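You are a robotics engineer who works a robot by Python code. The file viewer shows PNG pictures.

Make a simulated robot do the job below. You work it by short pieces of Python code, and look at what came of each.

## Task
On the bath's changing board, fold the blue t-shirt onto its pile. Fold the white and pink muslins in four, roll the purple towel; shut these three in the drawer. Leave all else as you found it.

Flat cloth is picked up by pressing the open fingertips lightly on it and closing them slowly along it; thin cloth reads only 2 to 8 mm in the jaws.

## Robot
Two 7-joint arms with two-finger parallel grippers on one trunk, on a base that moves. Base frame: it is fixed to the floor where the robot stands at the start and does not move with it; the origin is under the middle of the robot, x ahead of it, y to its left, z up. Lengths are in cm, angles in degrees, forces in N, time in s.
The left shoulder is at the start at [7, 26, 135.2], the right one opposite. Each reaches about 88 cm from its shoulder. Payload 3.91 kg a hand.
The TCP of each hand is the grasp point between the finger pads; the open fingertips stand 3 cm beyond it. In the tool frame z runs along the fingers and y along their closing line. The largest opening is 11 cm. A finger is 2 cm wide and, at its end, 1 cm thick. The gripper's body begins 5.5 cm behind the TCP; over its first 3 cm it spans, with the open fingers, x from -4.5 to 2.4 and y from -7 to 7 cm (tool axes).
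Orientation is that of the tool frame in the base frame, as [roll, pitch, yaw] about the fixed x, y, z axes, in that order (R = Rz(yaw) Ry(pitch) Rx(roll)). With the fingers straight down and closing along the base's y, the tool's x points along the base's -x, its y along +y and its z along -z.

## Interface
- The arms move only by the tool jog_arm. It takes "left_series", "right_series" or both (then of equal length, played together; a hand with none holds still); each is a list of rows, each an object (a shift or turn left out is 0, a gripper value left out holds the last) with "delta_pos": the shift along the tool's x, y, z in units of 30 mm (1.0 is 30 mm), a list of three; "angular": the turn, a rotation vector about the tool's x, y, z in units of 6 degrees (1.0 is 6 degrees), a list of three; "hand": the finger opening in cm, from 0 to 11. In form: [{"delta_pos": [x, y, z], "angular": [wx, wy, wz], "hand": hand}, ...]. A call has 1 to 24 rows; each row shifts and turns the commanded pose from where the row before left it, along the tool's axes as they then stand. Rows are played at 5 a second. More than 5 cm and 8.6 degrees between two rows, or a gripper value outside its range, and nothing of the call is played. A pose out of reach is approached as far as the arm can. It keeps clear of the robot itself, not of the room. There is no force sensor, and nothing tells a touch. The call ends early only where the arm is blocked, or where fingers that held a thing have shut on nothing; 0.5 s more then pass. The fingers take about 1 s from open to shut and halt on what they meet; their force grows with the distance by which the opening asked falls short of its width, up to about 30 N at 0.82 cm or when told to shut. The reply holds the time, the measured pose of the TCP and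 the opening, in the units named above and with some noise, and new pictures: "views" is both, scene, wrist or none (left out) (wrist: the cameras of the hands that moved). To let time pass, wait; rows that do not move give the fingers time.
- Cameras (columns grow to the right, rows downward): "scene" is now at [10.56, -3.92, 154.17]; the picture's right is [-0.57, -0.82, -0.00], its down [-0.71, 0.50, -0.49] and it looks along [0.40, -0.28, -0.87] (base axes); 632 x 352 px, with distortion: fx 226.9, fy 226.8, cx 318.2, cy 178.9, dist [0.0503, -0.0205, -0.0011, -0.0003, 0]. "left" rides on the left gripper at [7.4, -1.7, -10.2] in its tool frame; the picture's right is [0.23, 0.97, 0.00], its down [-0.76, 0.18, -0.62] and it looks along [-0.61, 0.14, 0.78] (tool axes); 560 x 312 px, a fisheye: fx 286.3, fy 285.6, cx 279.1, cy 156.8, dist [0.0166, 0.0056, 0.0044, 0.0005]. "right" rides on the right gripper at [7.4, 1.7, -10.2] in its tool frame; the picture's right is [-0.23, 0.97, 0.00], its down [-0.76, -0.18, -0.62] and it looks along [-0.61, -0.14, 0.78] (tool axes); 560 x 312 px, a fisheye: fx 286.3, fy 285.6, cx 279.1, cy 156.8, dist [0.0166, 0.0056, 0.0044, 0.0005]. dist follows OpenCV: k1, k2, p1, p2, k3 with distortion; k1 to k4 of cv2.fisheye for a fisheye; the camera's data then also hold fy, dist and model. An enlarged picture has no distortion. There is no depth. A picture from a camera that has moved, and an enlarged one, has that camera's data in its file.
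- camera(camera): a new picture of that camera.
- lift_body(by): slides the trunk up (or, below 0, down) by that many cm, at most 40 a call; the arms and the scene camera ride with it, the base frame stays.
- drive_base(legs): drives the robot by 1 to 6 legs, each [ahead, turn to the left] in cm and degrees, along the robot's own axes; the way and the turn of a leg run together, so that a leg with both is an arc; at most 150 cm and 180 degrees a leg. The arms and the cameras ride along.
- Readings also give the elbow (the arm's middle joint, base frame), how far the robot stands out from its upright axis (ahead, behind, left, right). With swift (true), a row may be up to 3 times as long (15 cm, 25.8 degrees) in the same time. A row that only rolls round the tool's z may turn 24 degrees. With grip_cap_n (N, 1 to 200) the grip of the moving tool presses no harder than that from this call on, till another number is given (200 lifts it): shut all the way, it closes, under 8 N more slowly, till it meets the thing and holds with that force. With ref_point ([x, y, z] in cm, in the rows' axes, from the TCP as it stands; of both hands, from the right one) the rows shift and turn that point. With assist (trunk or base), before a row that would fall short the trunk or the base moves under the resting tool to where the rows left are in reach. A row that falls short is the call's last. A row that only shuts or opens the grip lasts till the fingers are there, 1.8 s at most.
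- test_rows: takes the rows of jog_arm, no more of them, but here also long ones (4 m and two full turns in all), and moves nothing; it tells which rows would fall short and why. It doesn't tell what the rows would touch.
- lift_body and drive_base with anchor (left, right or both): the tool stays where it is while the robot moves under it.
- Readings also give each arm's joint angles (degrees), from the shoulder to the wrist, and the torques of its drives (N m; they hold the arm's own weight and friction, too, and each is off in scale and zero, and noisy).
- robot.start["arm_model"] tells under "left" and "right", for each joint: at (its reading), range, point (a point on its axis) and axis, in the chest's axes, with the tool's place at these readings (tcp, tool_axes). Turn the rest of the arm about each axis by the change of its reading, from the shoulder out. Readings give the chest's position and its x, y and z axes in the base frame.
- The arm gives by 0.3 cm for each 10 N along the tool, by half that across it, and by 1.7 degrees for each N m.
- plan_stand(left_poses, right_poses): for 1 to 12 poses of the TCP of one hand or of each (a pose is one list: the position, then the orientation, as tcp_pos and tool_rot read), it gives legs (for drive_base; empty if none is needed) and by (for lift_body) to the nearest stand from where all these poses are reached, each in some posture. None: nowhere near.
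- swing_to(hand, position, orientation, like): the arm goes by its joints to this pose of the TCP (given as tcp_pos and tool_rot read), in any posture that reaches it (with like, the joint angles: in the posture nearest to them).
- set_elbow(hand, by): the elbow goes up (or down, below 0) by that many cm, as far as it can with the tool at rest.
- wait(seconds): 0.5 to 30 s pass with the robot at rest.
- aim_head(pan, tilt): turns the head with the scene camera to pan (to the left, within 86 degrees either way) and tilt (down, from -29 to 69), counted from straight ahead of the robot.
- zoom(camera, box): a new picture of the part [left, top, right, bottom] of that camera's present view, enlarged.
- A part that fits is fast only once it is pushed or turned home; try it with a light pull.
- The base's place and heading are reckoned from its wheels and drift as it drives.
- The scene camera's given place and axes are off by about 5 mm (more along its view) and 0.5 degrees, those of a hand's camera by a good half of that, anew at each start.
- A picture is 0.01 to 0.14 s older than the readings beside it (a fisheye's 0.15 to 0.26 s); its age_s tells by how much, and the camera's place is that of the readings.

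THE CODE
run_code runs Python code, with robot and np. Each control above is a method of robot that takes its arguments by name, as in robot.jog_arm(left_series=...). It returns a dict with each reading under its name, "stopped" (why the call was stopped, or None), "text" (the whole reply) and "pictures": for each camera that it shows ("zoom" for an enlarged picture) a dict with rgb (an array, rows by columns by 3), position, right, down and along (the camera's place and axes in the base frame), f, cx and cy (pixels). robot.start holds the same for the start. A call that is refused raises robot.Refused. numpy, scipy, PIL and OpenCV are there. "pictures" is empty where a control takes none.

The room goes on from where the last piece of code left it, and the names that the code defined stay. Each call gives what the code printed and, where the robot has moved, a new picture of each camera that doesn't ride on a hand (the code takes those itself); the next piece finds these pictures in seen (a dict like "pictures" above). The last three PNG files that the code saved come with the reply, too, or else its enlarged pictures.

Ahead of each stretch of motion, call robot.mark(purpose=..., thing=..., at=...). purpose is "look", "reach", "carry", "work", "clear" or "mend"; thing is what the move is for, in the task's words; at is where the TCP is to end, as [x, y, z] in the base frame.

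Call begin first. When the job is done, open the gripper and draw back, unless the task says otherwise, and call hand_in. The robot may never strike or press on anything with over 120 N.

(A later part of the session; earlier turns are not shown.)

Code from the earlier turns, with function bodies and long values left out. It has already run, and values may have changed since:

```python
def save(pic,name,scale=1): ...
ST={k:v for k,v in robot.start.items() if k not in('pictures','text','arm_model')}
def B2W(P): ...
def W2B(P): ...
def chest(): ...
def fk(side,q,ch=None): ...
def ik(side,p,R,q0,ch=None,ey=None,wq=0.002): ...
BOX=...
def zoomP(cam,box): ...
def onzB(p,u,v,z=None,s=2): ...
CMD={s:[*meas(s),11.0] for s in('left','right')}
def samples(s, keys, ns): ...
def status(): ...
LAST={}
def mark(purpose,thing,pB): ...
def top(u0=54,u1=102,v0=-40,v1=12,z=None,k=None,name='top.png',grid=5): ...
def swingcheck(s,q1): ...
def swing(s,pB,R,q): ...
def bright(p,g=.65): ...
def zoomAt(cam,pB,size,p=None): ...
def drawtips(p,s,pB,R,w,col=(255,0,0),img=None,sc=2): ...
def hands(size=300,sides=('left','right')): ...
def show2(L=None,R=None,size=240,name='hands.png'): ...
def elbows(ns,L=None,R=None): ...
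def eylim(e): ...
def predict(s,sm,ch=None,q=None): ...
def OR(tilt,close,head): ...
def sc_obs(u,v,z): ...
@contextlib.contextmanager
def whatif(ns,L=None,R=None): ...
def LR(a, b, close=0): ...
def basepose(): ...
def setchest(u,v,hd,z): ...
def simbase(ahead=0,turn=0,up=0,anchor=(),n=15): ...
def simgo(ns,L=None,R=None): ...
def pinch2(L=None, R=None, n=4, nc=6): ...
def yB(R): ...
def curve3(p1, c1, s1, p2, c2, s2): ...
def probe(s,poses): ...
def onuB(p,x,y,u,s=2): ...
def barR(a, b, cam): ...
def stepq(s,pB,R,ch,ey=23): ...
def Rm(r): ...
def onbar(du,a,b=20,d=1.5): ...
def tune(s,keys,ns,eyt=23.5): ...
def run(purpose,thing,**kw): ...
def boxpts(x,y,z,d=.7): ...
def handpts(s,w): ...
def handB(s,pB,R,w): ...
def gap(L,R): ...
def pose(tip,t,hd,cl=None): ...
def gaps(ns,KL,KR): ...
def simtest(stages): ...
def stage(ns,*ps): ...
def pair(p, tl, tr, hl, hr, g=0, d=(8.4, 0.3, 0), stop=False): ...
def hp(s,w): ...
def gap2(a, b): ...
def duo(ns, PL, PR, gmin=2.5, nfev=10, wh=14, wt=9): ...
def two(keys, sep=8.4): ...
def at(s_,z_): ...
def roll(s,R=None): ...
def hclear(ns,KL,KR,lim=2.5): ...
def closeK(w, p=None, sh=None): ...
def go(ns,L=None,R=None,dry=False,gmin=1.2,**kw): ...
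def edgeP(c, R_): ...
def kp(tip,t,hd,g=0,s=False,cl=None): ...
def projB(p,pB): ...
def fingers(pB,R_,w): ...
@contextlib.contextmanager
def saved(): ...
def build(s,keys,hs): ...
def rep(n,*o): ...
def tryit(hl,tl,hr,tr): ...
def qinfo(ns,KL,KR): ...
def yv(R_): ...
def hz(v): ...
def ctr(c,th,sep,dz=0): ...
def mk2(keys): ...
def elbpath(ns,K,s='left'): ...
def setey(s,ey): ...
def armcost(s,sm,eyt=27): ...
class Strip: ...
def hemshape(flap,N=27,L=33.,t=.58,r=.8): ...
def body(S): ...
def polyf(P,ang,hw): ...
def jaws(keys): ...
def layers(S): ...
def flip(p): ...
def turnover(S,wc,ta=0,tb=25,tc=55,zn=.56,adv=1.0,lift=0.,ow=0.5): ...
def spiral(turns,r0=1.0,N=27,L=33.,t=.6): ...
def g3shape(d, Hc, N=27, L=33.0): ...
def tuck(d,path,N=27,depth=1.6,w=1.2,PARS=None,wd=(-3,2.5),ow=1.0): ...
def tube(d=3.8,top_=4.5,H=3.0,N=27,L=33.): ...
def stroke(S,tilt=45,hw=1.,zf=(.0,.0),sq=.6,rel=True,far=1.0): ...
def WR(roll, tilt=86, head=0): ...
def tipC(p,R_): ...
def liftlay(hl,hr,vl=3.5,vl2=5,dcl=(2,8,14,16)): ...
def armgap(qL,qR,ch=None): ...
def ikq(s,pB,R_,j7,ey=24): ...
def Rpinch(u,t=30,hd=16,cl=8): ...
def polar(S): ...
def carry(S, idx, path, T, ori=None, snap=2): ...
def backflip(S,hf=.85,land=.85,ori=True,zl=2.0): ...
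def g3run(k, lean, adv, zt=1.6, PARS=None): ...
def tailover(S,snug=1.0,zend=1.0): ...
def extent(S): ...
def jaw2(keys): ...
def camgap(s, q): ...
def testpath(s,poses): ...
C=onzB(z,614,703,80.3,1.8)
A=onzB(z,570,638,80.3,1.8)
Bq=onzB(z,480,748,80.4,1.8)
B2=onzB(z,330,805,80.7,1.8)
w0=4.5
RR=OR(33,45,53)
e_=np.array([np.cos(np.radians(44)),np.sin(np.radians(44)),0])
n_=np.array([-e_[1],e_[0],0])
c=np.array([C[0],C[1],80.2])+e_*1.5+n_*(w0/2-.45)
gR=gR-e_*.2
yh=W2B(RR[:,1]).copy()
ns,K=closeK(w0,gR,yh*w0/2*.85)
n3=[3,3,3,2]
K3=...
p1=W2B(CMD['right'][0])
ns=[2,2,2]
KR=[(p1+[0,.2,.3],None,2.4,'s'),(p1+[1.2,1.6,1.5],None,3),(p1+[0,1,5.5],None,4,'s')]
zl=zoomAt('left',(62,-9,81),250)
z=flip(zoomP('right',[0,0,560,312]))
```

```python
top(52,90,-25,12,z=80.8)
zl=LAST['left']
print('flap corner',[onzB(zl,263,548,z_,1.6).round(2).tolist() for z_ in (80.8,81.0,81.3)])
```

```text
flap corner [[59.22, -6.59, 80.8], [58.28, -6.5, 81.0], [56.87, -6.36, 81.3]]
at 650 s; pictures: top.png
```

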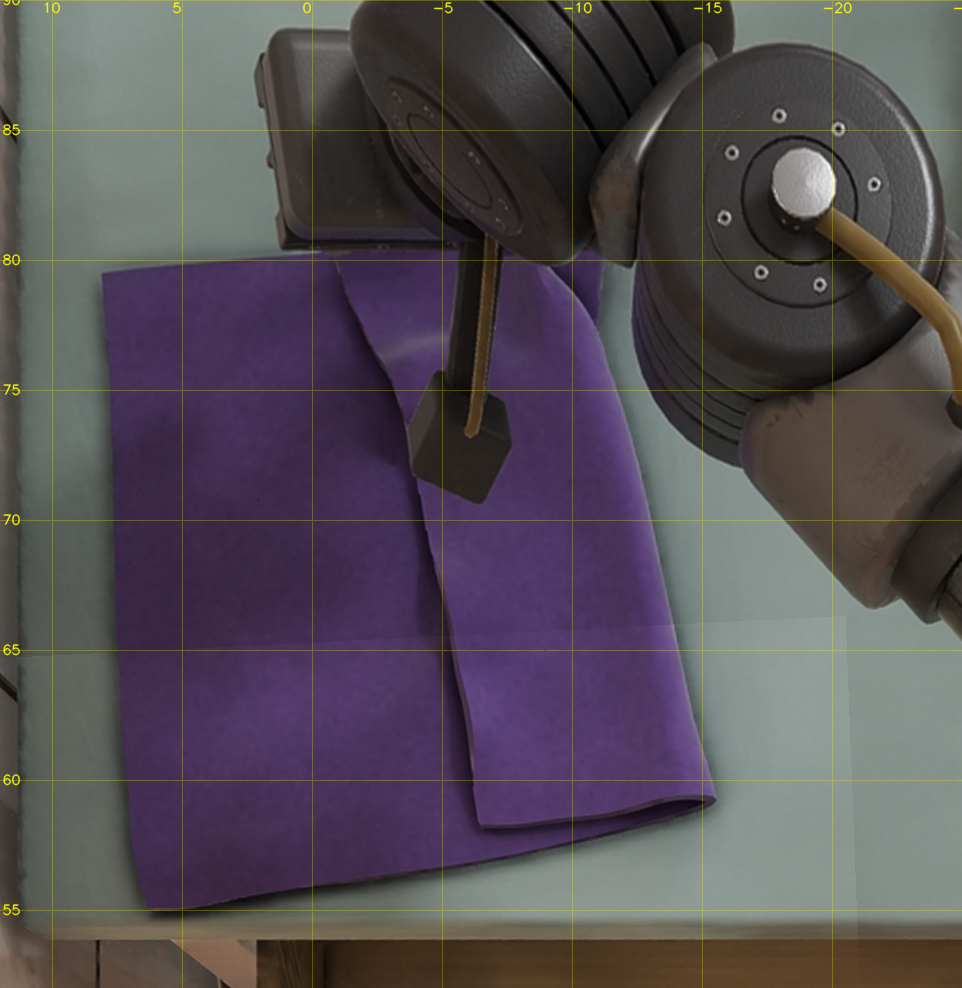

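```python
def handsweep(s,q1,w=4.5,n=21,lim=3):
    q0=np.array(ST[s+'_joint angles']);o={};oth='right' if s=='left' else 'left';gm=9
    for t in np.linspace(0,1,n):
        q=q0+(q1-q0)*t;p,R_=fk(s,q)[:2];P=W2B(p+hp(s,w)[0]@R_.T)
        for k,(lo,hi) in BOX.items():
            d=np.linalg.norm(np.maximum(np.maximum(np.array(lo)-P,P-np.array(hi)),0),axis=1).min()
            if d<min(lim,o.get(k,(9,))[0]): o[k]=(round(float(d),1),round(float(t),2))
        a,b=((p,R_,w),tuple(CMD[oth])) if s=='left' else (tuple(CMD[oth]),(p,R_,w));gm=min(gm,gap2(a,b))
        qa,qb=(q,ST['right_joint angles']) if s=='left' else (ST['left_joint angles'],q);gm=min(gm,armgap(qa,qb)[0])
    print(' sweep',o,'other arm',round(float(gm),1))
w0=4.9;hdL=7;RG=WR(-178,85.5,hdL);eL=np.array([np.cos(np.radians(hdL)),np.sin(np.radians(hdL)),0]);nL=np.array([-eL[1],eL[0],0])
tipG=np.array([62.8,-5.75,81.7])-nL*(w0/2-.45);gL=tipC(tipG,RG);print(tipG)
for ey in (26,30,34,38):
    q,e=ikq('left',gL,RG,-168,ey);print(ey,q.round(),round(e,2),W2B(fk('left',q)[2][3]).round())
hov=gL+[-1.2,0,2.2];q,e=ikq('left',hov,RG,-168,32);swingcheck('left',q);handsweep('left',q)
```

```text
[63.04 -7.74 81.7 ]
26 [  -2.   -0.  -59.   63.   50.   15. -159.] 0.01 [20.  1. 99.]
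30 [   2.    1.  -69.   61.   58.   10. -152.] 0.03 [22.  2. 99.]
34 [   4.    1.  -74.   59.   62.    7. -149.] 0.04 [ 23.   3. 100.]
38 [   5.    2.  -77.   59.   64.    5. -147.] 0.06 [ 23.   3. 100.]
left q [   2.    5.  -74.   69.   61.    5. -155.] elb [21.  4. 99.] {'board': (-1.5, 17, np.float64(0.7))} path [[48.0, -1.0, 86.0], [50.0, -3.0, 84.0], [52.0, -4.0, 83.0], [54.0, -6.0, 83.0], [57.0, -7.0, 83.0], [59.0, -8.0, 84.0]]
 sweep {'board': (0.0, 0.5)} other arm 8.0
at 650 s; pictures: none, as the robot has not moved
```

```python
for tip,t in (((56,-6.5,86),80),((58,-7,87),78),((60,-7.5,87.5),76)):
    R_=WR(-178,t,hdL);pp=tipC(tip,R_);q,e=ikq('left',pp,R_,-168,31);swingcheck('left',q);handsweep('left',q)
    with saved():
        ST['left_joint angles']=q.tolist();CMD['left'][:2]=B2W(pp),R_
        ns=[3,2];KL=[(gL+[-.8,0,1.8],RG,w0),(gL,RG,w0,'s')];elbows(ns,KL,None);Q,_,_=predict('left',samples('left',KL,ns));print(Q[-1].round())
```

```text
left q [ -12.   10.  -61.   91.   50.    3. -171.] elb [ 12.   5. 100.] {'board': (2.2, 17, np.float64(0.7))} path [[48.0, -1.0, 86.0], [49.0, -2.0, 86.0], [50.0, -3.0, 86.0], [51.0, -4.0, 86.0], [52.0, -6.0, 86.0], [53.0, -7.0, 87.0]]
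 sweep {'board': (2.5, 0.65)} other arm 8.0
left ey [29, 24, 23] J5 [49, 48, 48] {'board': (-0.2, 13)} 0.0
[  -3.   -1.  -57.   64.   48.   17. -160.]
left q [  -7.   11.  -66.   92.   54.   -5. -171.] elb [ 14.   6. 100.] {'board': (1.5, 17, np.float64(0.7))} path [[48.0, -1.0, 86.0], [49.0, -2.0, 86.0], [51.0, -4.0, 86.0], [52.0, -5.0, 86.0], [54.0, -6.0, 87.0], [55.0, -7.0, 88.0]]
 sweep {'board': (2.6, 0.6)} other arm 8.0
left ey [29, 25, 23] J5 [54, 53, 52] {'board': (-0.2, 13)} 0.0
[  -1.    0.  -62.   62.   52.   14. -157.]
left q [  -2.   10.  -70.   92.   57.  -11. -171.] elb [17.  7. 99.] {'board': (0.9, 17, np.float64(0.7))} path [[48.0, -1.0, 86.0], [50.0, -2.0, 86.0], [52.0, -4.0, 86.0], [54.0, -5.0, 87.0], [55.0, -7.0, 87.0], [57.0, -8.0, 88.0]]
 sweep {'board': (2.5, 0.55)} other arm 6.8
left ey [29, 25, 24] J5 [57, 57, 56] {'board': (-0.2, 13)} 0.0
[   1.    1.  -66.   61.   56.   12. -154.]
at 650 s; pictures: none, as the robot has not moved
```

```python
R_=WR(-168,79,hdL);pp=tipC((58.5,-7,86.5),R_);q,e=ikq('left',pp,R_,-160,30);swingcheck('left',q);handsweep('left',q)
mark('reach','purple towel',gL);swing('left',pp,R_,q)
ns=[4];KL=[(gL+[-.6,0,1.6],RG,w0,'s')];elbows(ns,KL,None);hclear(ns,KL,None,3);hclear([4,2],KL+[(gL,RG,w0)],None,3)
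go(ns,L=KL,quiet=True)
z=zoomAt('left',(61,-7.5,81),300);LAST['left']=z;save(drawtips(z,'left',gL,RG,w0,sc=1.8),'hands.png')
```

```text
left q [ -10.    8.  -59.   91.   47.   -0. -163.] elb [ 13.   4. 100.] {'board': (0.7, 17, np.float64(0.7))} path [[48.0, -1.0, 86.0], [49.0, -2.0, 86.0], [51.0, -3.0, 86.0], [53.0, -5.0, 86.0], [54.0, -6.0, 87.0], [56.0, -7.0, 87.0]]
 sweep {'board': (2.2, 0.6)} other arm 8.0
L [55.57 -7.41 87.05] err [-0.   -0.05 -0.02] 0.3 w 3.5 q [-10, 8, -59, 91, 48, 0, -163] elb [ 13.   4. 100.] {}
R [75.77 -6.32 90.62] err [ 0.01 -0.04 -0.03] 0.2 w 4.05 q [19, -8, -24, 83, -7, -73, 43] elb [ 48. -35. 103.] {}
  t 653.1 chest [ 20.41 -23.47 137.26]
left ey [28, 25] J5 [48, 48] {'board': (1.4, 13)} 0.0
 hand clear {('left', 'board'): (0.8, 3)}
 hand clear {('left', 'board'): (0.1, 5)}
L [59.56 -8.14 83.55] err [ 0.08 -0.04  0.01] 0.1 w 4.9 q [-4, 1, -59, 70, 49, 13, -162] elb [18.  1. 99.] {'board': (1.3, 13)}
R [75.78 -6.32 90.62] err [ 0.02 -0.04 -0.03] 0.2 w 4.05 q [19, -8, -24, 83, -7, -73, 43] elb [ 48. -35. 103.] {}
  t 654.4 chest [ 20.41 -23.46 137.26]
at 654 s; pictures: scene, hands.png
```

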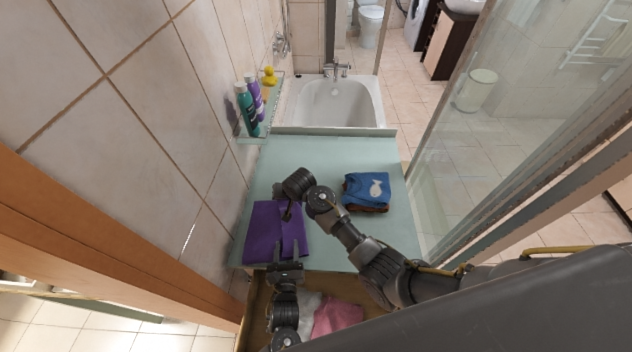

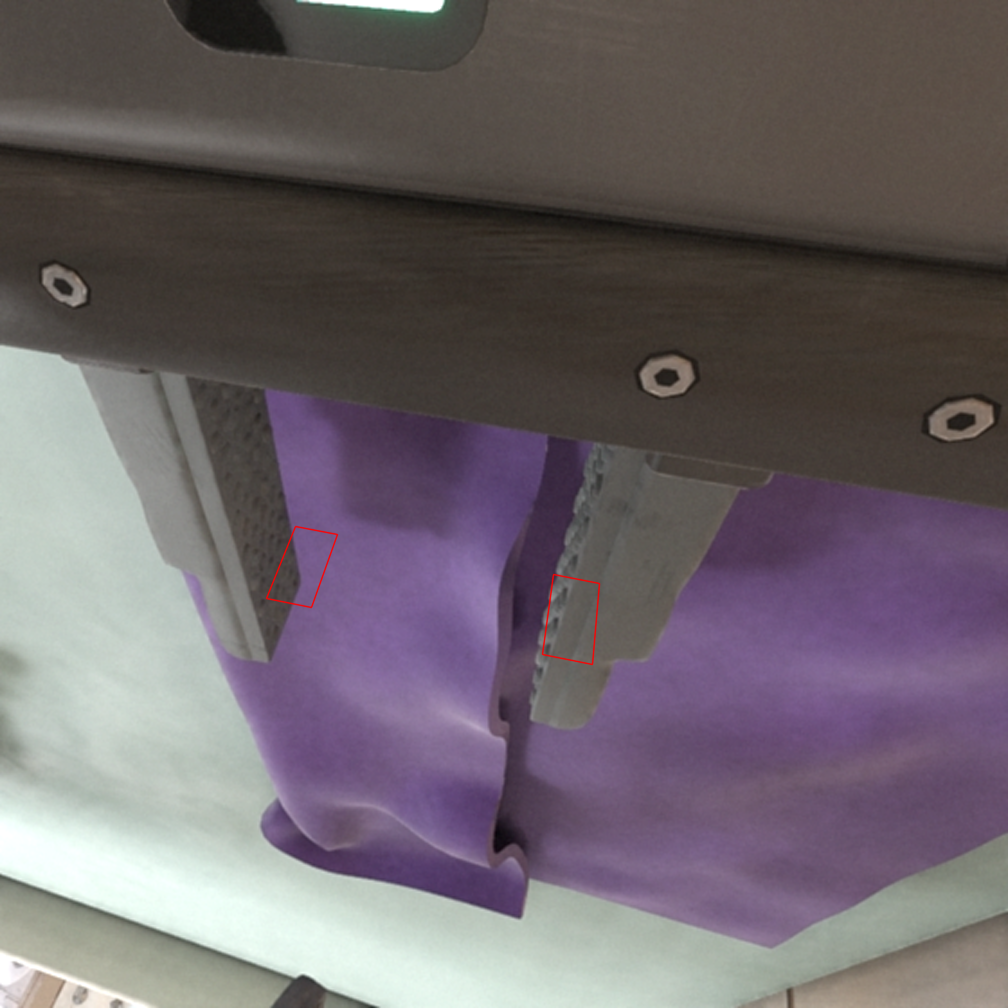

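```python
def bodygap(s,pB,R_):
    P=hp(s,2)[0];P=P[P[:,2]<-5.4];Q=W2B(B2W(pB)+P@R_.T);lo,hi=BOX['board'];d=np.linalg.norm(np.maximum(np.maximum(np.array(lo)-Q,Q-np.array(hi)),0),axis=1);i=d.argmin();return round(float(d[i]),2),P[i].round(1).tolist(),Q[i].round(1).tolist()
for u_,t in ((63.04,85.5),(62.6,85),(62.6,83),(62.3,85)):
    R_=WR(-178,t,hdL);print(u_,t,bodygap('left',tipC((u_,-7.8,81.5),R_),R_))
RG=WR(-178,84.5,hdL);tipG=np.array([62.45,-7.85,81.75]);gL=tipC(tipG,RG);print(bodygap('left',gL,RG))
tq0=np.array(ST['left_torques'] if 'left_torques' in ST else 0);print([k for k in ST if 'left' in k])
```

```text
63.04 85.5 (0.07, [-3.9, 2.3, -5.5], [54.6, -11.3, 78.4])
62.6 85 (0.35, [-2.4, 4.2, -5.5], [54.5, -13.1, 80.0])
62.6 83 (0.63, [-3.9, 2.3, -5.5], [54.1, -11.3, 78.8])
62.3 85 (0.43, [-2.4, 6.3, -5.5], [54.5, -15.2, 80.1])
(0.7, [-2.4, 6.3, -5.5], [54.6, -15.2, 80.4])
['left_tcp_pos', 'left_tool_rot', 'left_width', 'left_joint angles', 'left_joint torques', 'left_elbow', 'trunk travel left (down, up)', "left joints allow a turn about the tool's z of", 'left hand out of reach, approached as far as the arm can', 'stopped in row 2 (left hand)', 'stopped in row 3 (left hand)']
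at 654 s; pictures: none, as the robot has not moved
```

```python
t0_=np.array(ST['left_joint torques'])
go([3,1],L=[(gL,RG,w0,'s'),(gL,RG,w0)],quiet=True,force=True)
print(t0_,np.array(ST['left_joint torques']))
z=zoomAt('left',(61,-7.5,81),260);LAST['left']=z;save(bright(z,.8)[::-1,::-1],'hands.png',1.6)
z2=zoomAt('scene',(60,-8,81),60);save(bright(z2,.7),'sv.png',1.8)
```

```text
L [59.47 -8.18 82.01] err [-0.01  0.03 -0.03] 0.4 w 4.9 q [-4, 0, -58, 66, 48, 15, -161] elb [19.  1. 99.] {'board': (0.4, 13)}
R [75.77 -6.31 90.62] err [ 0.01 -0.03 -0.03] 0.2 w 4.05 q [19, -8, -24, 83, -7, -73, 43] elb [ 48. -35. 103.] {}
  t 655.5 chest [ 20.4  -23.45 137.26]
[ 2.38 -5.3  -0.26  8.28  0.71  1.13 -0.2 ] [ 2.27 -5.54 -0.06  7.12  0.83  1.12 -0.14]
at 656 s; pictures: scene, hands.png, sv.png
```

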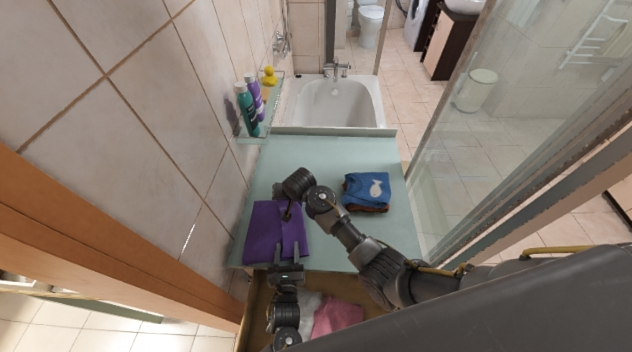

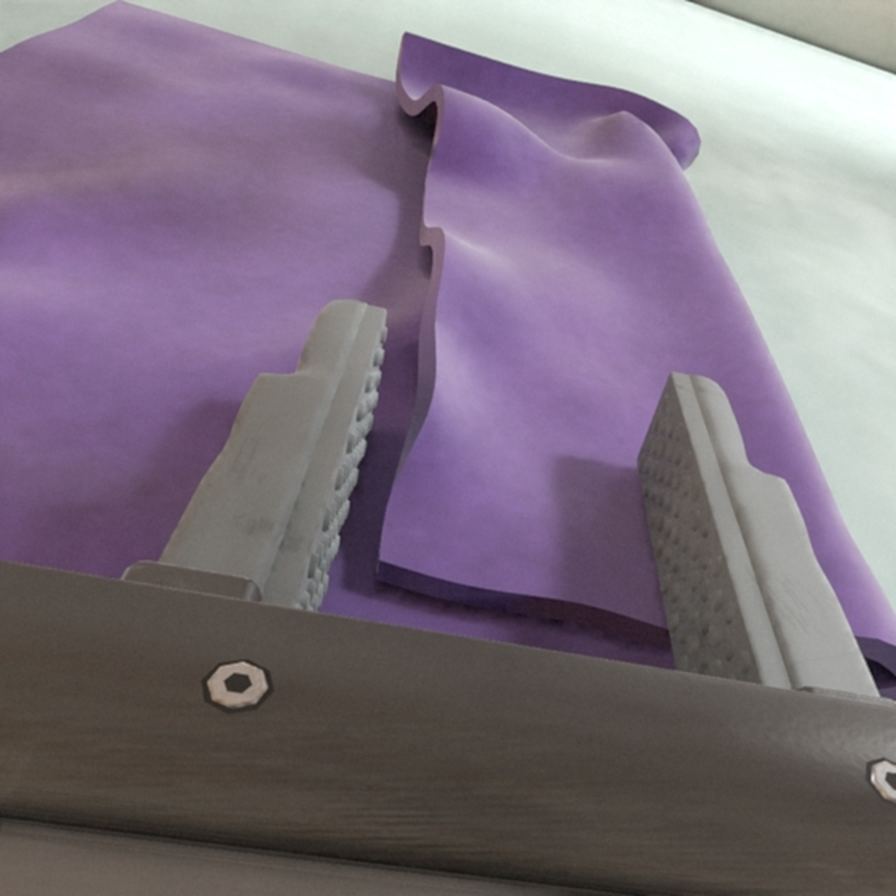

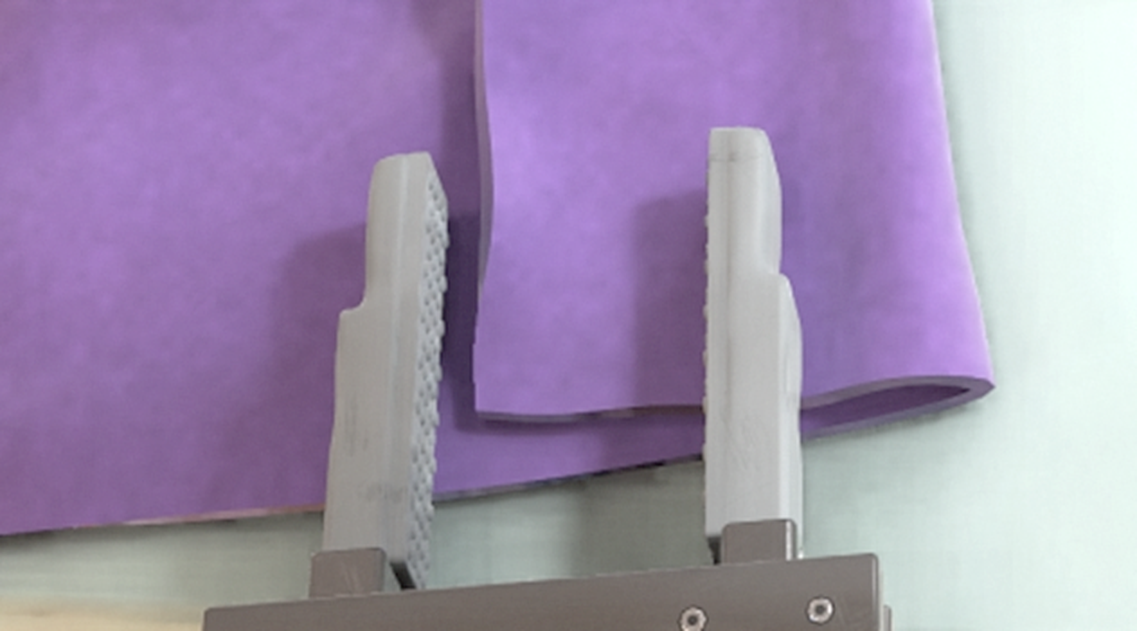

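```python
mark('work','purple towel',gL)
g1=gL+[0,0,-.12]-nL*.3;g2=gL+[0,0,-.3]-nL*.85
go([2,2,1],L=[(g1,None,4.3),(g2,None,3.2,'s'),(g2,None,3.2)],quiet=True,force=True)
print(np.array(ST['left_joint torques']))
z=zoomAt('left',(61,-8.5,81),260);LAST['left']=z;save(bright(z,.8)[::-1,::-1],'hands.png',1.6)
```

```text
rows 5 max step 0.3 cm 0.0 deg
  left q [-3, -1, -58, 64, 48, 15, -161] ikerr 0.00 dq 1 maxJ5 48 elb [19. -0. 99.] {'board': (0.2, 13)}
  test: every row is in reach
L [59.62 -9.   81.87] err [0.03 0.05 0.13] 0.2 w 2.97 q [-3, -1, -58, 64, 48, 15, -161] elb [ 19.  -0. 100.] {'board': (0.2, 13)}
R [75.75 -6.31 90.63] err [-0.01 -0.03 -0.02] 0.2 w 4.05 q [19, -8, -24, 83, -7, -73, 43] elb [ 48. -35. 103.] {}
  t 656.7 chest [ 20.36 -23.44 137.26]
[ 1.61 -6.71 -0.67  6.51  0.38  0.56 -0.23]
at 657 s; pictures: scene, hands.png
```

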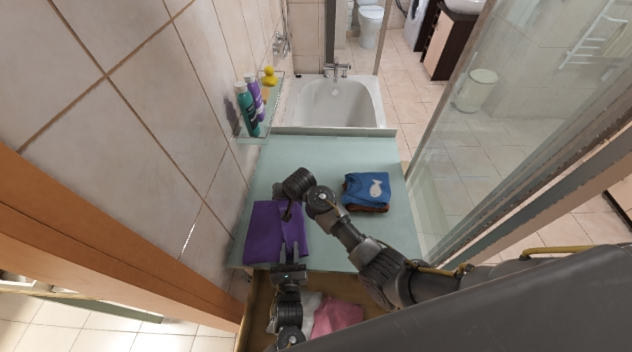

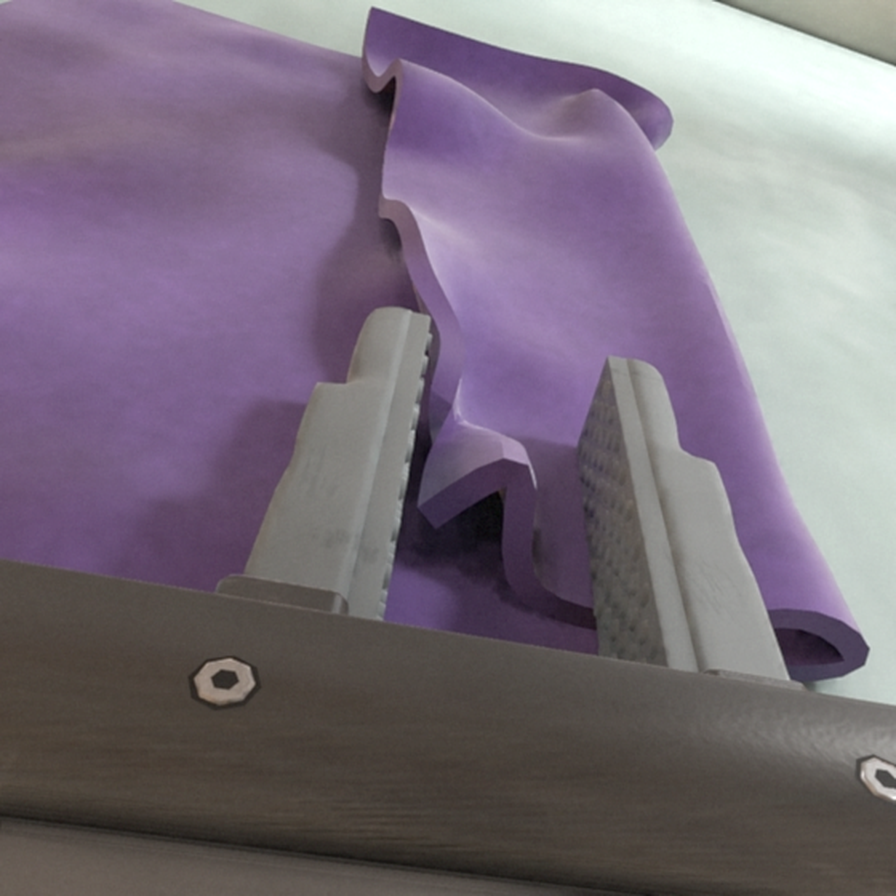

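```python
g3=g2-nL*.8+[0,0,.08];g4=g2-nL*1.3+[0,0,.15]
go([2,1,2],L=[(g3,None,1.5),(g4,None,0),(g4,None,0)],quiet=True,force=True)
z=zoomAt('left',(61,-9.5,81),260);LAST['left']=z;save(bright(z,.8)[::-1,::-1],'hands.png',1.6)
z2=zoomAt('scene',(60,-9,81),60);save(bright(z2,.7),'sv.png',1.8)
```

```text
rows 5 max step 0.5 cm 0.0 deg
  left q [-3, -3, -58, 63, 49, 16, -161] ikerr 0.00 dq 1 maxJ5 49 elb [ 20.  -1. 100.] {'board': (0.1, 13)}
  test: every row is in reach
L [ 59.78 -10.34  81.93] err [0.03 0.01 0.04] 0.3 w 0.46 q [-3, -3, -58, 62, 49, 16, -161] elb [ 20.  -1. 100.] {'board': (0.1, 13)}
R [75.76 -6.31 90.63] err [ 0.   -0.04 -0.02] 0.2 w 4.05 q [19, -8, -24, 83, -7, -73, 43] elb [ 48. -35. 103.] {}
  t 657.9 chest [ 20.38 -23.45 137.26]
at 658 s; pictures: scene, hands.png, sv.png
```

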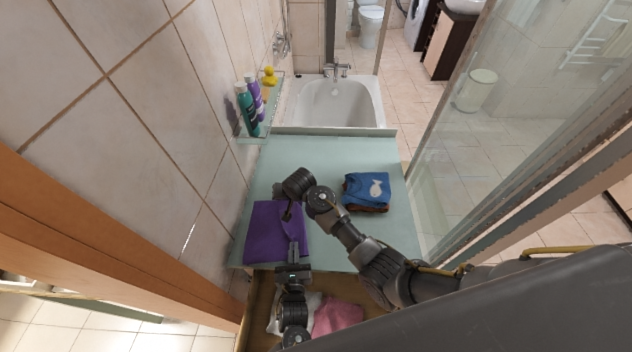

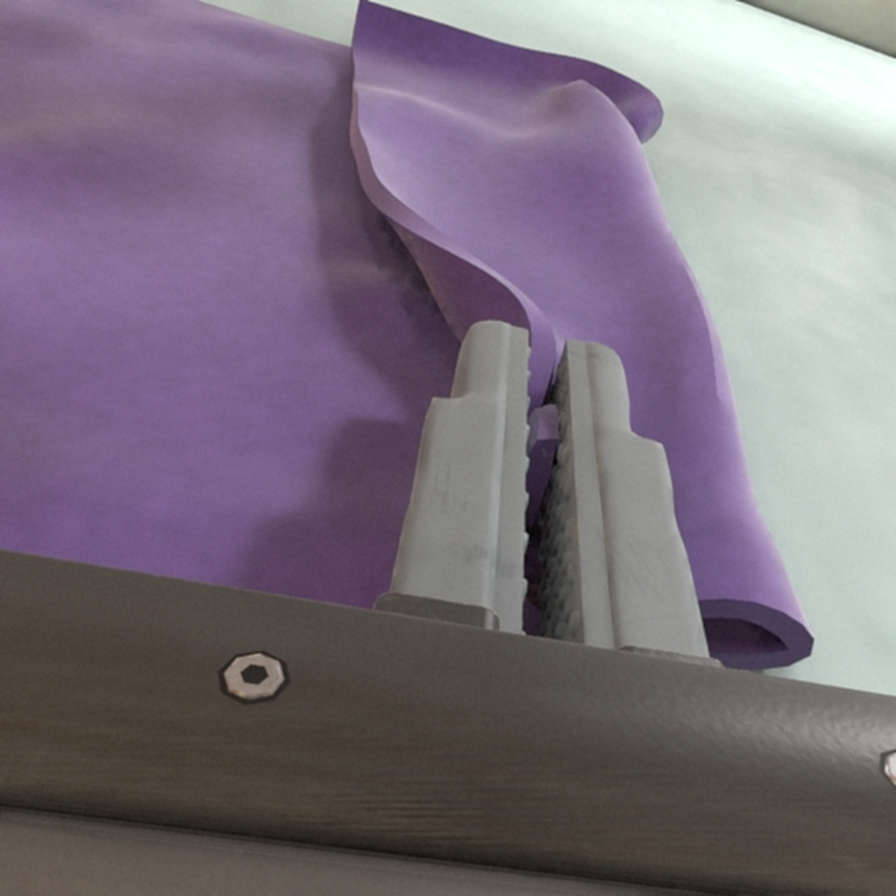

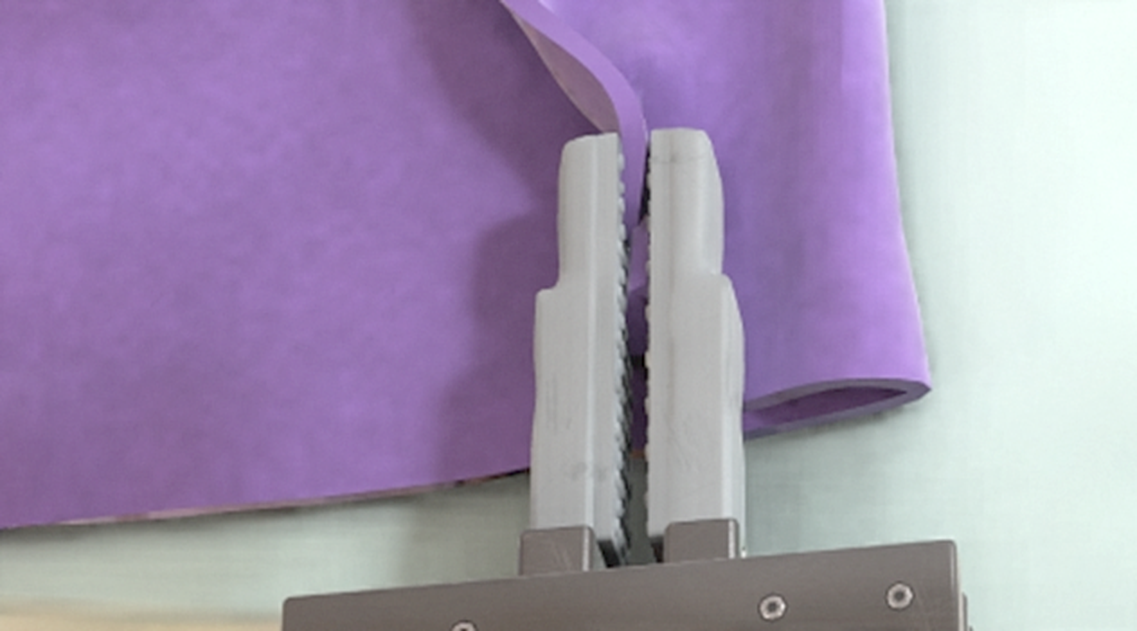

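```python
def eyof(s,q):
    c,C=chest();e=C.T@(fk(s,q)[2][3]-c);return round(abs(e[1])-eylim(e),1)
for hd,zc in ((18.7,137.3),(18.7,131),(26,134)):
  with saved():
    setchest(20.4,-23.5,hd,zc);print('base',hd,zc)
    for vL,hL in ((-21,0),(-25,-10)):
        RL_=WR(-178,82,hL);pL=tipC((62,vL,83.5),RL_);qL,e=ikq('left',pL,RL_,-160,24);print('  L',vL,qL.round(),round(e,2),eyof('left',qL))
        for hR,t in ((60,30),(85,30),(85,42)):
            p,R_=pose((58,vL+24.5,80.3),t,hR);qR,e=ikq('right',p,R_,30,24)
            print('      R',hR,t,qR.round(),round(e,2),eyof('right',qR),W2B(fk('right',qR)[2][3]).round(),'gap',round(float(gap2((B2W(pL),RL_,.5),(B2W(p),R_,4.5))),1),armgap(qL,qR))
```

```text
base 18.7 137.3
  L -21 [  -1.   -8.  -73.   61.   55.    8. -162.] 0.03 -1.9
      R 60 30 [ 23.  -3. -65.  78. -14. -62.  41.] 0.01 3.1 [ 49. -37. 103.] gap 3.5 (2.1, 15, 8)
      R 85 30 [ 26.  -2. -55.  73. -40. -51.  32.] 0.01 4.3 [ 51. -36. 104.] gap 2.0 (4.5, 14, 15)
      R 85 42 [ 18.   0. -49.  77. -31. -41.  17.] 0.0 4.7 [ 47. -40. 102.] gap 0.4 (2.1, 14, 15)
  L -25 [  -1.   -6.  -73.   63.   45.    9. -165.] 0.02 -0.9
      R 60 30 [ 15.   1. -57.  86.  -8. -65.  26.] 0.0 4.0 [ 45. -40. 101.] gap 1.3 (0.2, 15, 9)
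      R 85 30 [ 18.   0. -45.  81. -43. -56.  24.] 0.0 4.8 [ 48. -39. 102.] gap 0.7 (2.8, 14, 15)
      R 85 42 [  9.   0. -36.  83. -36. -46.   7.] 0.0 4.6 [ 43. -42. 100.] gap 0.2 (0.3, 14, 15)
base 18.7 131
  L -21 [   1.   -3.  -79.   78.   60.   -4. -171.] 0.01 1.0
      R 60 30 [ 21.  -4. -57.  89. -24. -73.  43.] 0.01 2.3 [ 48. -36.  97.] gap 3.5 (-0.5, 15, 8)
      R 85 30 [ 33.  -1. -58.  82. -57. -54.  54.] 0.0 6.3 [ 55. -36. 100.] gap 2.0 (4.5, 14, 15)
      R 85 42 [ 19.   0. -45.  88. -42. -51.  26.] 0.0 5.0 [ 48. -39.  96.] gap 0.4 (2.2, 14, 15)
  L -25 [   2.   -2.  -79.   80.   50.   -4. -171.] 0.01 1.9
      R 60 30 [ 14.  -1. -51.  97. -18. -76.  30.] 0.0 3.2 [ 45. -39.  95.] gap 1.3 (-1.1, 15, 8)
      R 85 30 [ 22.  -1. -42.  89. -65. -62.  45.] 0.0 4.9 [ 50. -38.  97.] gap 0.7 (2.8, 14, 15)
      R 85 42 [ 11.  -0. -33.  94. -49. -54.  21.] 0.0 4.6 [ 44. -41.  94.] gap 0.2 (0.3, 14, 15)
base 26 134
  L -21 [  -0.   -8.  -78.   68.   51.    2. -167.] 0.02 -1.6
      R 60 30 [ 15.   0. -54.  91.  -4. -71.  26.] 0.0 3.9 [ 47. -37.  98.] gap 3.5 (-0.9, 15, 8)
      R 85 30 [ 17.  -1. -37.  86. -48. -63.  29.] 0.0 4.1 [ 49. -35.  99.] gap 2.0 (2.9, 15, 8)
      R 85 42 [  9.  -0. -32.  90. -36. -52.  12.] 0.0 4.6 [ 45. -39.  97.] gap 0.4 (1.5, 15, 9)
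  L -25 [   1.   -6.  -77.   70.   41.    3. -169.] 0.02 -0.8
      R 60 30 [  7.   1. -48.  98.   5. -72.  10.] 0.0 4.8 [ 43. -40.  97.] gap 1.3 (-1.0, 15, 9)
      R 85 30 [ 11.  -1. -29.  93. -54. -66.  26.] 0.0 4.4 [ 46. -38.  97.] gap 0.7 (2.0, 15, 8)
      R 85 42 [  2.  -1. -22.  95. -43. -54.   8.] 0.0 4.4 [ 41. -40.  96.] gap 0.2 (0.3, 14, 15)
at 658 s; pictures: none, as the robot has not moved
```

```python
for hd,zc in ((18.7,137.3),(18.7,133),(11,137.3),(11,133)):
  with saved():
    setchest(20.4,-23.5,hd,zc);print('base',hd,zc)
    for vL,hL in ((-17,0),(-20,-8)):
        RL_=WR(-178,80,hL);pL=tipC((61.5,vL,83.3),RL_);qL,e=ikq('left',pL,RL_,-160,24);print('  L',vL,qL.round(),round(e,2),eyof('left',qL))
        for hR,t in ((97,8),(97,17)):
            p,R_=pose((58,3.8,80.3),t,hR);qR,e=ikq('right',p,R_,0,24)
            print('      R',hR,t,qR.round(),round(e,2),eyof('right',qR),W2B(fk('right',qR)[2][3]).round(),'gap',round(float(gap2((B2W(pL),RL_,.5),(B2W(p),R_,4.5))),1),armgap(qL,qR))
```

```text
base 18.7 137.3
  L -17 [  -4.   -2.  -66.   71.   48.    6. -167.] 0.01 2.0
      R 97 8 [ 30. -18. -40.  52. -47. -74.  12.] 0.03 -4.9 [ 50. -27. 108.] gap 5.3 (7.3, 15, 7)
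      R 97 17 [ 35. -11. -54.  57. -58. -55.  33.] 0.02 0.3 [ 54. -30. 108.] gap 3.5 (6.3, 14, 15)
  L -20 [  -5.   -1.  -63.   73.   37.    7. -171.] 0.01 2.6
      R 97 8 [ 30. -18. -40.  52. -47. -74.  12.] 0.03 -4.9 [ 50. -27. 108.] gap 5.7 (6.8, 15, 7)
      R 97 17 [ 35. -11. -54.  57. -58. -55.  33.] 0.02 0.3 [ 54. -30. 108.] gap 3.6 (6.8, 14, 15)
base 18.7 133
  L -17 [  -2.    1.  -72.   82.   53.   -3. -171.] 0.0 4.1
      R 97 8 [ 23. -21. -31.  65. -38. -89.  -3.] 0.02 -7.6 [ 46. -26. 102.] gap 5.3 (2.6, 15, 7)
      R 97 17 [ 46.  -9. -68.  64. -68. -44.  58.] 0.02 2.8 [ 58. -29. 108.] gap 3.5 (6.3, 14, 15)
  L -20 [  -1.    3.  -73.   83.   45.   -3. -171.] 0.0 5.0
      R 97 8 [ 23. -21. -31.  65. -38. -89.  -3.] 0.02 -7.6 [ 46. -26. 102.] gap 5.7 (2.0, 15, 7)
      R 97 17 [ 46.  -9. -68.  64. -68. -44.  58.] 0.02 2.8 [ 58. -29. 108.] gap 3.6 (6.8, 14, 15)
base 11 137.3
  L -17 [  -8.   -1.  -59.   75.   49.    8. -169.] 0.01 2.9
      R 97 8 [ 36. -22. -53.  44. -52. -64.  20.] 1.7 -7.1 [ 50. -27. 111.] gap 5.3 (6.1, 15, 15)
      R 97 17 [ 32. -20. -49.  48. -48. -60.  13.] 0.04 -5.8 [ 49. -29. 109.] gap 3.5 (6.3, 14, 15)
  L -20 [  -7.    1.  -61.   76.   42.    7. -170.] 0.0 4.1
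      R 97 8 [ 36. -22. -53.  44. -52. -64.  20.] 1.7 -7.1 [ 50. -27. 111.] gap 5.7 (6.7, 15, 15)
      R 97 17 [ 32. -20. -49.  48. -48. -60.  13.] 0.04 -5.8 [ 49. -29. 109.] gap 3.6 (6.8, 14, 15)
base 11 133
  L -17 [  -4.    3.  -70.   85.   58.   -3. -171.] 0.01 5.6
      R 97 8 [ 48. -22. -70.  46. -70. -47.  51.] 1.57 -5.9 [ 55. -26. 111.] gap 5.3 (6.3, 15, 15)
      R 97 17 [ 40. -18. -56.  53. -64. -55.  37.] 0.04 -4.2 [ 53. -29. 107.] gap 3.5 (6.3, 14, 15)
  L -20 [  -3.    5.  -71.   86.   51.   -3. -171.] 0.01 6.7
      R 97 8 [ 48. -22. -70.  46. -70. -47.  51.] 1.57 -5.9 [ 55. -26. 111.] gap 5.7 (6.9, 15, 15)
      R 97 17 [ 40. -18. -56.  53. -64. -55.  37.] 0.04 -4.2 [ 53. -29. 107.] gap 3.6 (6.8, 14, 15)
at 658 s; pictures: none, as the robot has not moved
```

```python
for hd,zc in ((24,137.3),(24,134),(29,134)):
  with saved():
    setchest(20.4,-23.5,hd,zc);print('base',hd,zc)
    for vL,hL,uL in ((-18,-6,61),(-21,-14,60.5)):
        RL_=WR(-176,80,hL);pL=tipC((uL,vL,83.3),RL_);qL,e=ikq('left',pL,RL_,-160,24);print('  L',vL,qL.round(),round(e,2),eyof('left',qL),W2B(fk('left',qL)[2][3]).round(),bodygap('left',pL,RL_)[0])
        for hR,t in ((92,14),(75,20),(60,24)):
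            p,R_=pose((58,3.6,80.3),t,hR);qR,e=ikq('right',p,R_,0,24)
            print('      R',hR,t,qR.round(),round(e,2),eyof('right',qR),W2B(fk('right',qR)[2][3]).round(),'gap',round(float(gap2((B2W(pL),RL_,.5),(B2W(p),R_,4.5))),1),armgap(qL,qR))
```

```text
base 24 137.3
  L -18 [  -4.   -2.  -64.   73.   34.    8. -170.] 0.01 2.5 [ 16.  -1. 100.] 2.92
      R 92 14 [ 32.  -8. -49.  63. -61. -62.  42.] 0.01 2.2 [ 54. -29. 107.] gap 3.7 (5.7, 15, 15)
      R 75 20 [ 22.  -5. -46.  75. -41. -69.  37.] 0.01 2.0 [ 50. -33. 103.] gap 1.8 (3.5, 15, 15)
      R 60 24 [ 18.  -3. -53.  80. -15. -70.  34.] 0.01 2.1 [ 48. -35. 102.] gap 1.0 (2.0, 15, 9)
  L -21 [  -3.   -0.  -65.   73.   27.    7. -171.] 0.0 3.5 [17.  0. 99.] 2.64
      R 92 14 [ 32.  -8. -49.  63. -61. -62.  42.] 0.01 2.2 [ 54. -29. 107.] gap 4.2 (6.6, 15, 15)
      R 75 20 [ 22.  -5. -46.  75. -41. -69.  37.] 0.01 2.0 [ 50. -33. 103.] gap 2.7 (4.5, 15, 15)
      R 60 24 [ 18.  -3. -53.  80. -15. -70.  34.] 0.01 2.1 [ 48. -35. 102.] gap 2.3 (2.4, 15, 9)
base 24 134
  L -18 [  -3.    1.  -68.   81.   38.    0. -171.] 0.0 4.2 [16.  1. 96.] 2.92
      R 92 14 [ 48.  -4. -73.  67. -69. -44.  73.] 0.01 5.9 [ 61. -28. 109.] gap 3.7 (5.7, 15, 15)
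      R 75 20 [ 24.  -6. -42.  78. -54. -73.  48.] 0.01 1.7 [ 50. -32. 101.] gap 1.8 (3.5, 15, 15)
      R 60 24 [ 17.  -5. -49.  86. -16. -76.  31.] 0.01 1.0 [ 47. -34.  99.] gap 1.0 (1.2, 15, 9)
  L -21 [  -2.    2.  -69.   82.   31.    0. -171.] 0.0 5.1 [17.  2. 96.] 2.64
      R 92 14 [ 48.  -4. -73.  67. -69. -44.  73.] 0.01 5.9 [ 61. -28. 109.] gap 4.2 (6.6, 15, 15)
      R 75 20 [ 24.  -6. -42.  78. -54. -73.  48.] 0.01 1.7 [ 50. -32. 101.] gap 2.7 (4.5, 15, 15)
      R 60 24 [ 17.  -5. -49.  86. -16. -76.  31.] 0.01 1.0 [ 47. -34.  99.] gap 2.3 (0.7, 15, 8)
base 29 134
  L -18 [  -2.   -0.  -70.   79.   35.    0. -171.] 0.0 3.1 [15. -0. 96.] 2.92
      R 92 14 [ 43.   0. -64.  73. -74. -50.  73.] 0.01 8.6 [ 61. -28. 107.] gap 3.7 (5.7, 15, 15)
      R 75 20 [ 15.  -7. -32.  86. -40. -80.  28.] 0.02 0.2 [ 47. -32.  98.] gap 1.8 (2.1, 15, 8)
      R 60 24 [ 13.  -3. -46.  91.  -3. -78.  19.] 0.01 2.2 [ 46. -34.  98.] gap 1.0 (0.2, 15, 9)
  L -21 [  -1.    1.  -71.   80.   27.    0. -171.] 0.0 3.9 [16.  1. 96.] 2.64
      R 92 14 [ 43.   0. -64.  73. -74. -50.  73.] 0.01 8.6 [ 61. -28. 107.] gap 4.2 (6.6, 15, 15)
      R 75 20 [ 15.  -7. -32.  86. -40. -80.  28.] 0.02 0.2 [ 47. -32.  98.] gap 2.7 (1.7, 15, 8)
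      R 60 24 [ 13.  -3. -46.  91.  -3. -78.  19.] 0.01 2.2 [ 46. -34.  98.] gap 2.3 (-0.2, 15, 8)
at 658 s; pictures: none, as the robot has not moved
```

```python
for ey in (24,30,40):
    for hR,t in ((95,17),(90,20)):
        p,R_=pose((58,3.2,80.3),t,hR);q,e=ik('right',B2W(p),R_,np.array([45,-5,-70,60,-68,-44,58.]),None,ey=ey,wq=.003)
        print(ey,hR,t,q.round(),round(e,2),eyof('right',q),W2B(fk('right',q)[2][3]).round())
RL_=WR(-172,80,-12);pL=tipC((60.8,-21.5,83.2),RL_)
ns=[2,4];KL=[(W2B(CMD['left'][0])+[-.6,-1.2,1.3],WR(-177,83,4),0),(pL,RL_,0,'s')]
elbows(ns,KL,None);hclear(ns,KL,None,3);Q,_,_=predict('left',samples('left',KL,ns));print(Q[:,6].round(),[eyof('left',q) for q in Q])
```

```text
24 95 17 [ 45.  -8. -75.  59. -58. -40.  55.] 0.02 3.2 [ 58. -30. 112.]
24 90 20 [ 44.  -5. -76.  64. -54. -41.  59.] 0.01 4.7 [ 58. -31. 111.]
30 95 17 [ 45.  -8. -76.  60. -58. -39.  56.] 0.04 3.2 [ 58. -30. 112.]
30 90 20 [ 44.  -5. -77.  64. -54. -40.  60.] 0.03 4.8 [ 58. -31. 111.]
40 95 17 [ 46.  -7. -76.  60. -58. -39.  56.] 0.07 3.3 [ 58. -30. 112.]
40 90 20 [ 44.  -5. -78.  65. -54. -40.  61.] 0.06 4.9 [ 59. -31. 111.]
left ey [22, 24, 23] J5 [48, 45, 38] {'board': (0.9, 13)} 0.0
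 hand clear {('left', 'board'): (0.8, 0)}
[-163. -164. -164. -164. -163. -163.] [np.float64(2.6), np.float64(3.6), np.float64(4.0), np.float64(4.0), np.float64(3.8), np.float64(3.6)]
at 658 s; pictures: none, as the robot has not moved
```

```python
mark('work','purple towel',pL)
go(ns,L=KL,quiet=True)
top(50,88,-30,12,z=80.3)
z=flip(zoomP('left',[0,0,560,312]));LAST['left']=z;save(bright(z,.8)[::-1,::-1],'hands.png',1.5)
```

```text
L [ 57.93 -20.85  83.63] err [ 0.02  0.04 -0.09] 0.2 w 0.44 q [-3, 0, -68, 73, 37, 6, -163] elb [19.  1. 99.] {'board': (2.5, 14)}
R [75.77 -6.33 90.62] err [ 0.02 -0.05 -0.03] 0.2 w 4.05 q [19, -8, -24, 83, -7, -74, 43] elb [ 48. -35. 103.] {}
  t 659.6 chest [ 20.41 -23.48 137.26]
at 660 s; pictures: scene, top.png, hands.png
```

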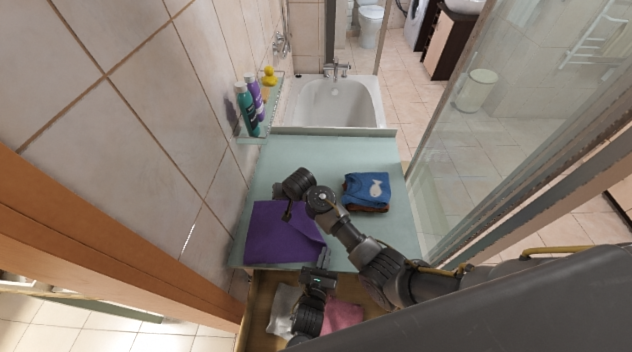

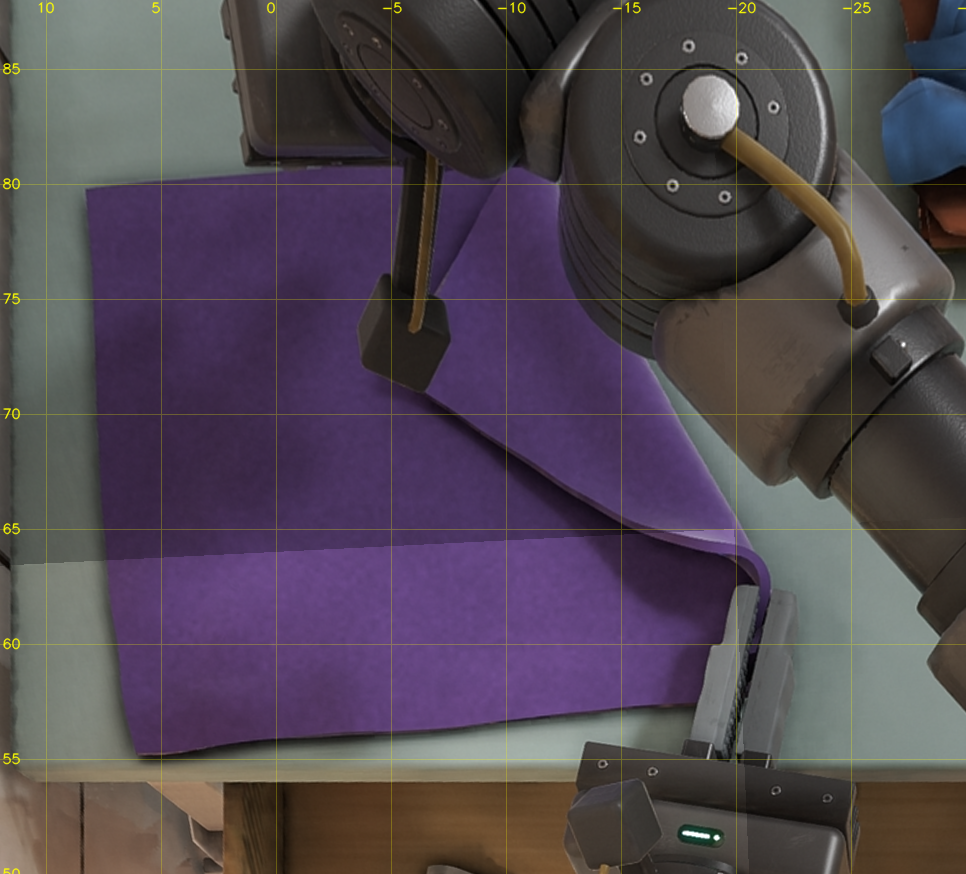

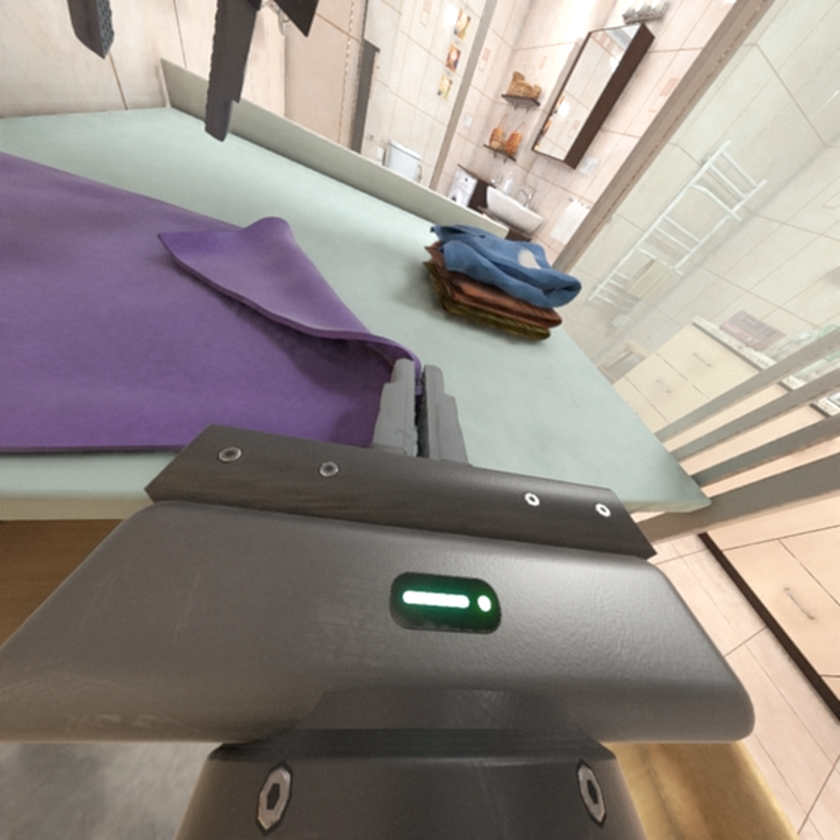

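```python
w0=4.5;RR=OR(18,97,86);e_=np.array([np.cos(np.radians(97)),np.sin(np.radians(97)),0]);n_=np.array([-e_[1],e_[0],0])
c=np.array([55.45,3.6,80.2])-n_*(w0/2-.5);gR=edgeP(c,RR);gR=gR+[0,0,80.38-fingers(gR,RR,w0)[1][2]];print(gR,fingers(gR,RR,w0))
hv=gR+[0,-.5,2.6]
q,e=ik('right',B2W(hv),RR,np.array([45,-5,-72,60,-60,-44,58.]),None,ey=24,wq=.003);print(e,eyof('right',q));swingcheck('right',q);handsweep('right',q)
print(gap2(tuple(CMD['left']),(B2W(gR),RR,w0)))
with saved():
    ST['right_joint angles']=q.tolist();CMD['right'][:2]=B2W(hv),RR
    Q,_,_=predict('right',samples('right',[(gR,RR,w0)],[3]));print(Q[-1].round(),eyof('right',Q[-1]),armgap(ST['left_joint angles'],Q[-1]));hclear([3],None,[(gR,RR,w0)],4)
```

```text
[57.01  3.74 83.38] [[54.96, 3.56, 80.12], [59.42, 4.07, 80.38]]
0.01897001670026638 3.2
right q [ 46.  -8. -77.  66. -61. -44.  60.] elb [ 59. -29. 112.] {'wall': (-1.5, 16, np.float64(0.5)), 'board': (3.7, 17, np.float64(1.0))} path [[76.0, -6.0, 91.0], [73.0, 1.0, 93.0], [68.0, 6.0, 94.0], [63.0, 9.0, 92.0], [59.0, 7.0, 89.0], [57.0, 3.0, 86.0]]
 sweep {'wall': (0.1, 0.6)} other arm 4.6
4.315720147148457
[ 45.  -9. -79.  60. -55. -41.  55.] 2.1 (6.5, 15, 15)
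 hand clear {('right', 'board'): (3.7, 2)}
at 660 s; pictures: none, as the robot has not moved
```

```python
for off in ([6,-6,4.5],[8,-5,4],[4,-6.5,5]):
    pm=gR+off
    q,e=ik('right',B2W(pm),RR,np.array([50,0,-78,70,-70,-44,68.]),None,ey=28,wq=.003);print(round(e,2),eyof('right',q));swingcheck('right',q);handsweep('right',q,lim=5)
    with saved():
        ST['right_joint angles']=q.tolist();CMD['right'][:2]=B2W(pm),RR
        KR=[(gR+[.3,-.4,2.2],RR,w0),(gR,RR,w0)];Q,_,_=predict('right',samples('right',KR,[3,2]));print('   ',Q[-1].round(),[float(eyof('right',x)) for x in Q],[round(float(gap2(tuple(CMD['left']),x)),1) for x in samples('right',KR,[3,2])])
```

```text
0.01 10.7
right q [ 53.   2. -81.  74. -63. -35.  66.] elb [ 64. -34. 115.] {'wall': (-0.2, 16, np.float64(0.5))} path [[76.0, -6.0, 91.0], [74.0, 1.0, 95.0], [70.0, 6.0, 96.0], [66.0, 7.0, 95.0], [63.0, 4.0, 92.0], [63.0, -2.0, 88.0]]
 sweep {'wall': (1.6, 0.55)} other arm 7.9
    [ 49.  -9. -86.  61. -54. -36.  61.] [8.5, 5.4, 3.4, 2.8, 2.3] [7.2, 5.4, 4.9, 4.8, 4.3]
0.02 9.7
right q [ 54.   0. -81.  68. -61. -32.  61.] elb [ 64. -33. 116.] {'wall': (-0.6, 16, np.float64(0.5))} path [[76.0, -6.0, 91.0], [74.0, 1.0, 94.0], [71.0, 6.0, 95.0], [67.0, 7.0, 94.0], [65.0, 5.0, 91.0], [65.0, -1.0, 87.0]]
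 sweep {'wall': (1.2, 0.55), 'board': (4.7, 1.0)} other arm 8.0
    [ 49.  -9. -86.  60. -54. -37.  61.] [7.9, 5.2, 3.4, 2.8, 2.3] [8.0, 5.9, 4.9, 4.8, 4.3]
0.01 11.0
right q [ 52.   3. -81.  79. -66. -38.  70.] elb [ 64. -35. 115.] {'wall': (-0.2, 16, np.float64(0.5))} path [[76.0, -6.0, 91.0], [74.0, 1.0, 95.0], [70.0, 6.0, 97.0], [65.0, 7.0, 96.0], [62.0, 4.0, 92.0], [61.0, -3.0, 88.0]]
 sweep {'wall': (1.7, 0.5)} other arm 6.3
    [ 49.  -9. -87.  61. -54. -36.  61.] [8.7, 5.5, 3.5, 2.8, 2.4] [5.9, 5.0, 4.9, 4.8, 4.3]
at 660 s; pictures: none, as the robot has not moved
```

```python
status()
```

```text
L [ 57.93 -20.85  83.63] err [ 0.02  0.04 -0.09] 0.2 w 0.44 q [-3, 0, -68, 73, 37, 6, -163] elb [19.  1. 99.] {'board': (2.5, 14)}
R [75.77 -6.33 90.62] err [ 0.02 -0.05 -0.03] 0.2 w 4.05 q [19, -8, -24, 83, -7, -74, 43] elb [ 48. -35. 103.] {}
  t 659.6 chest [ 20.41 -23.48 137.26]
at 660 s; pictures: none, as the robot has not moved
```

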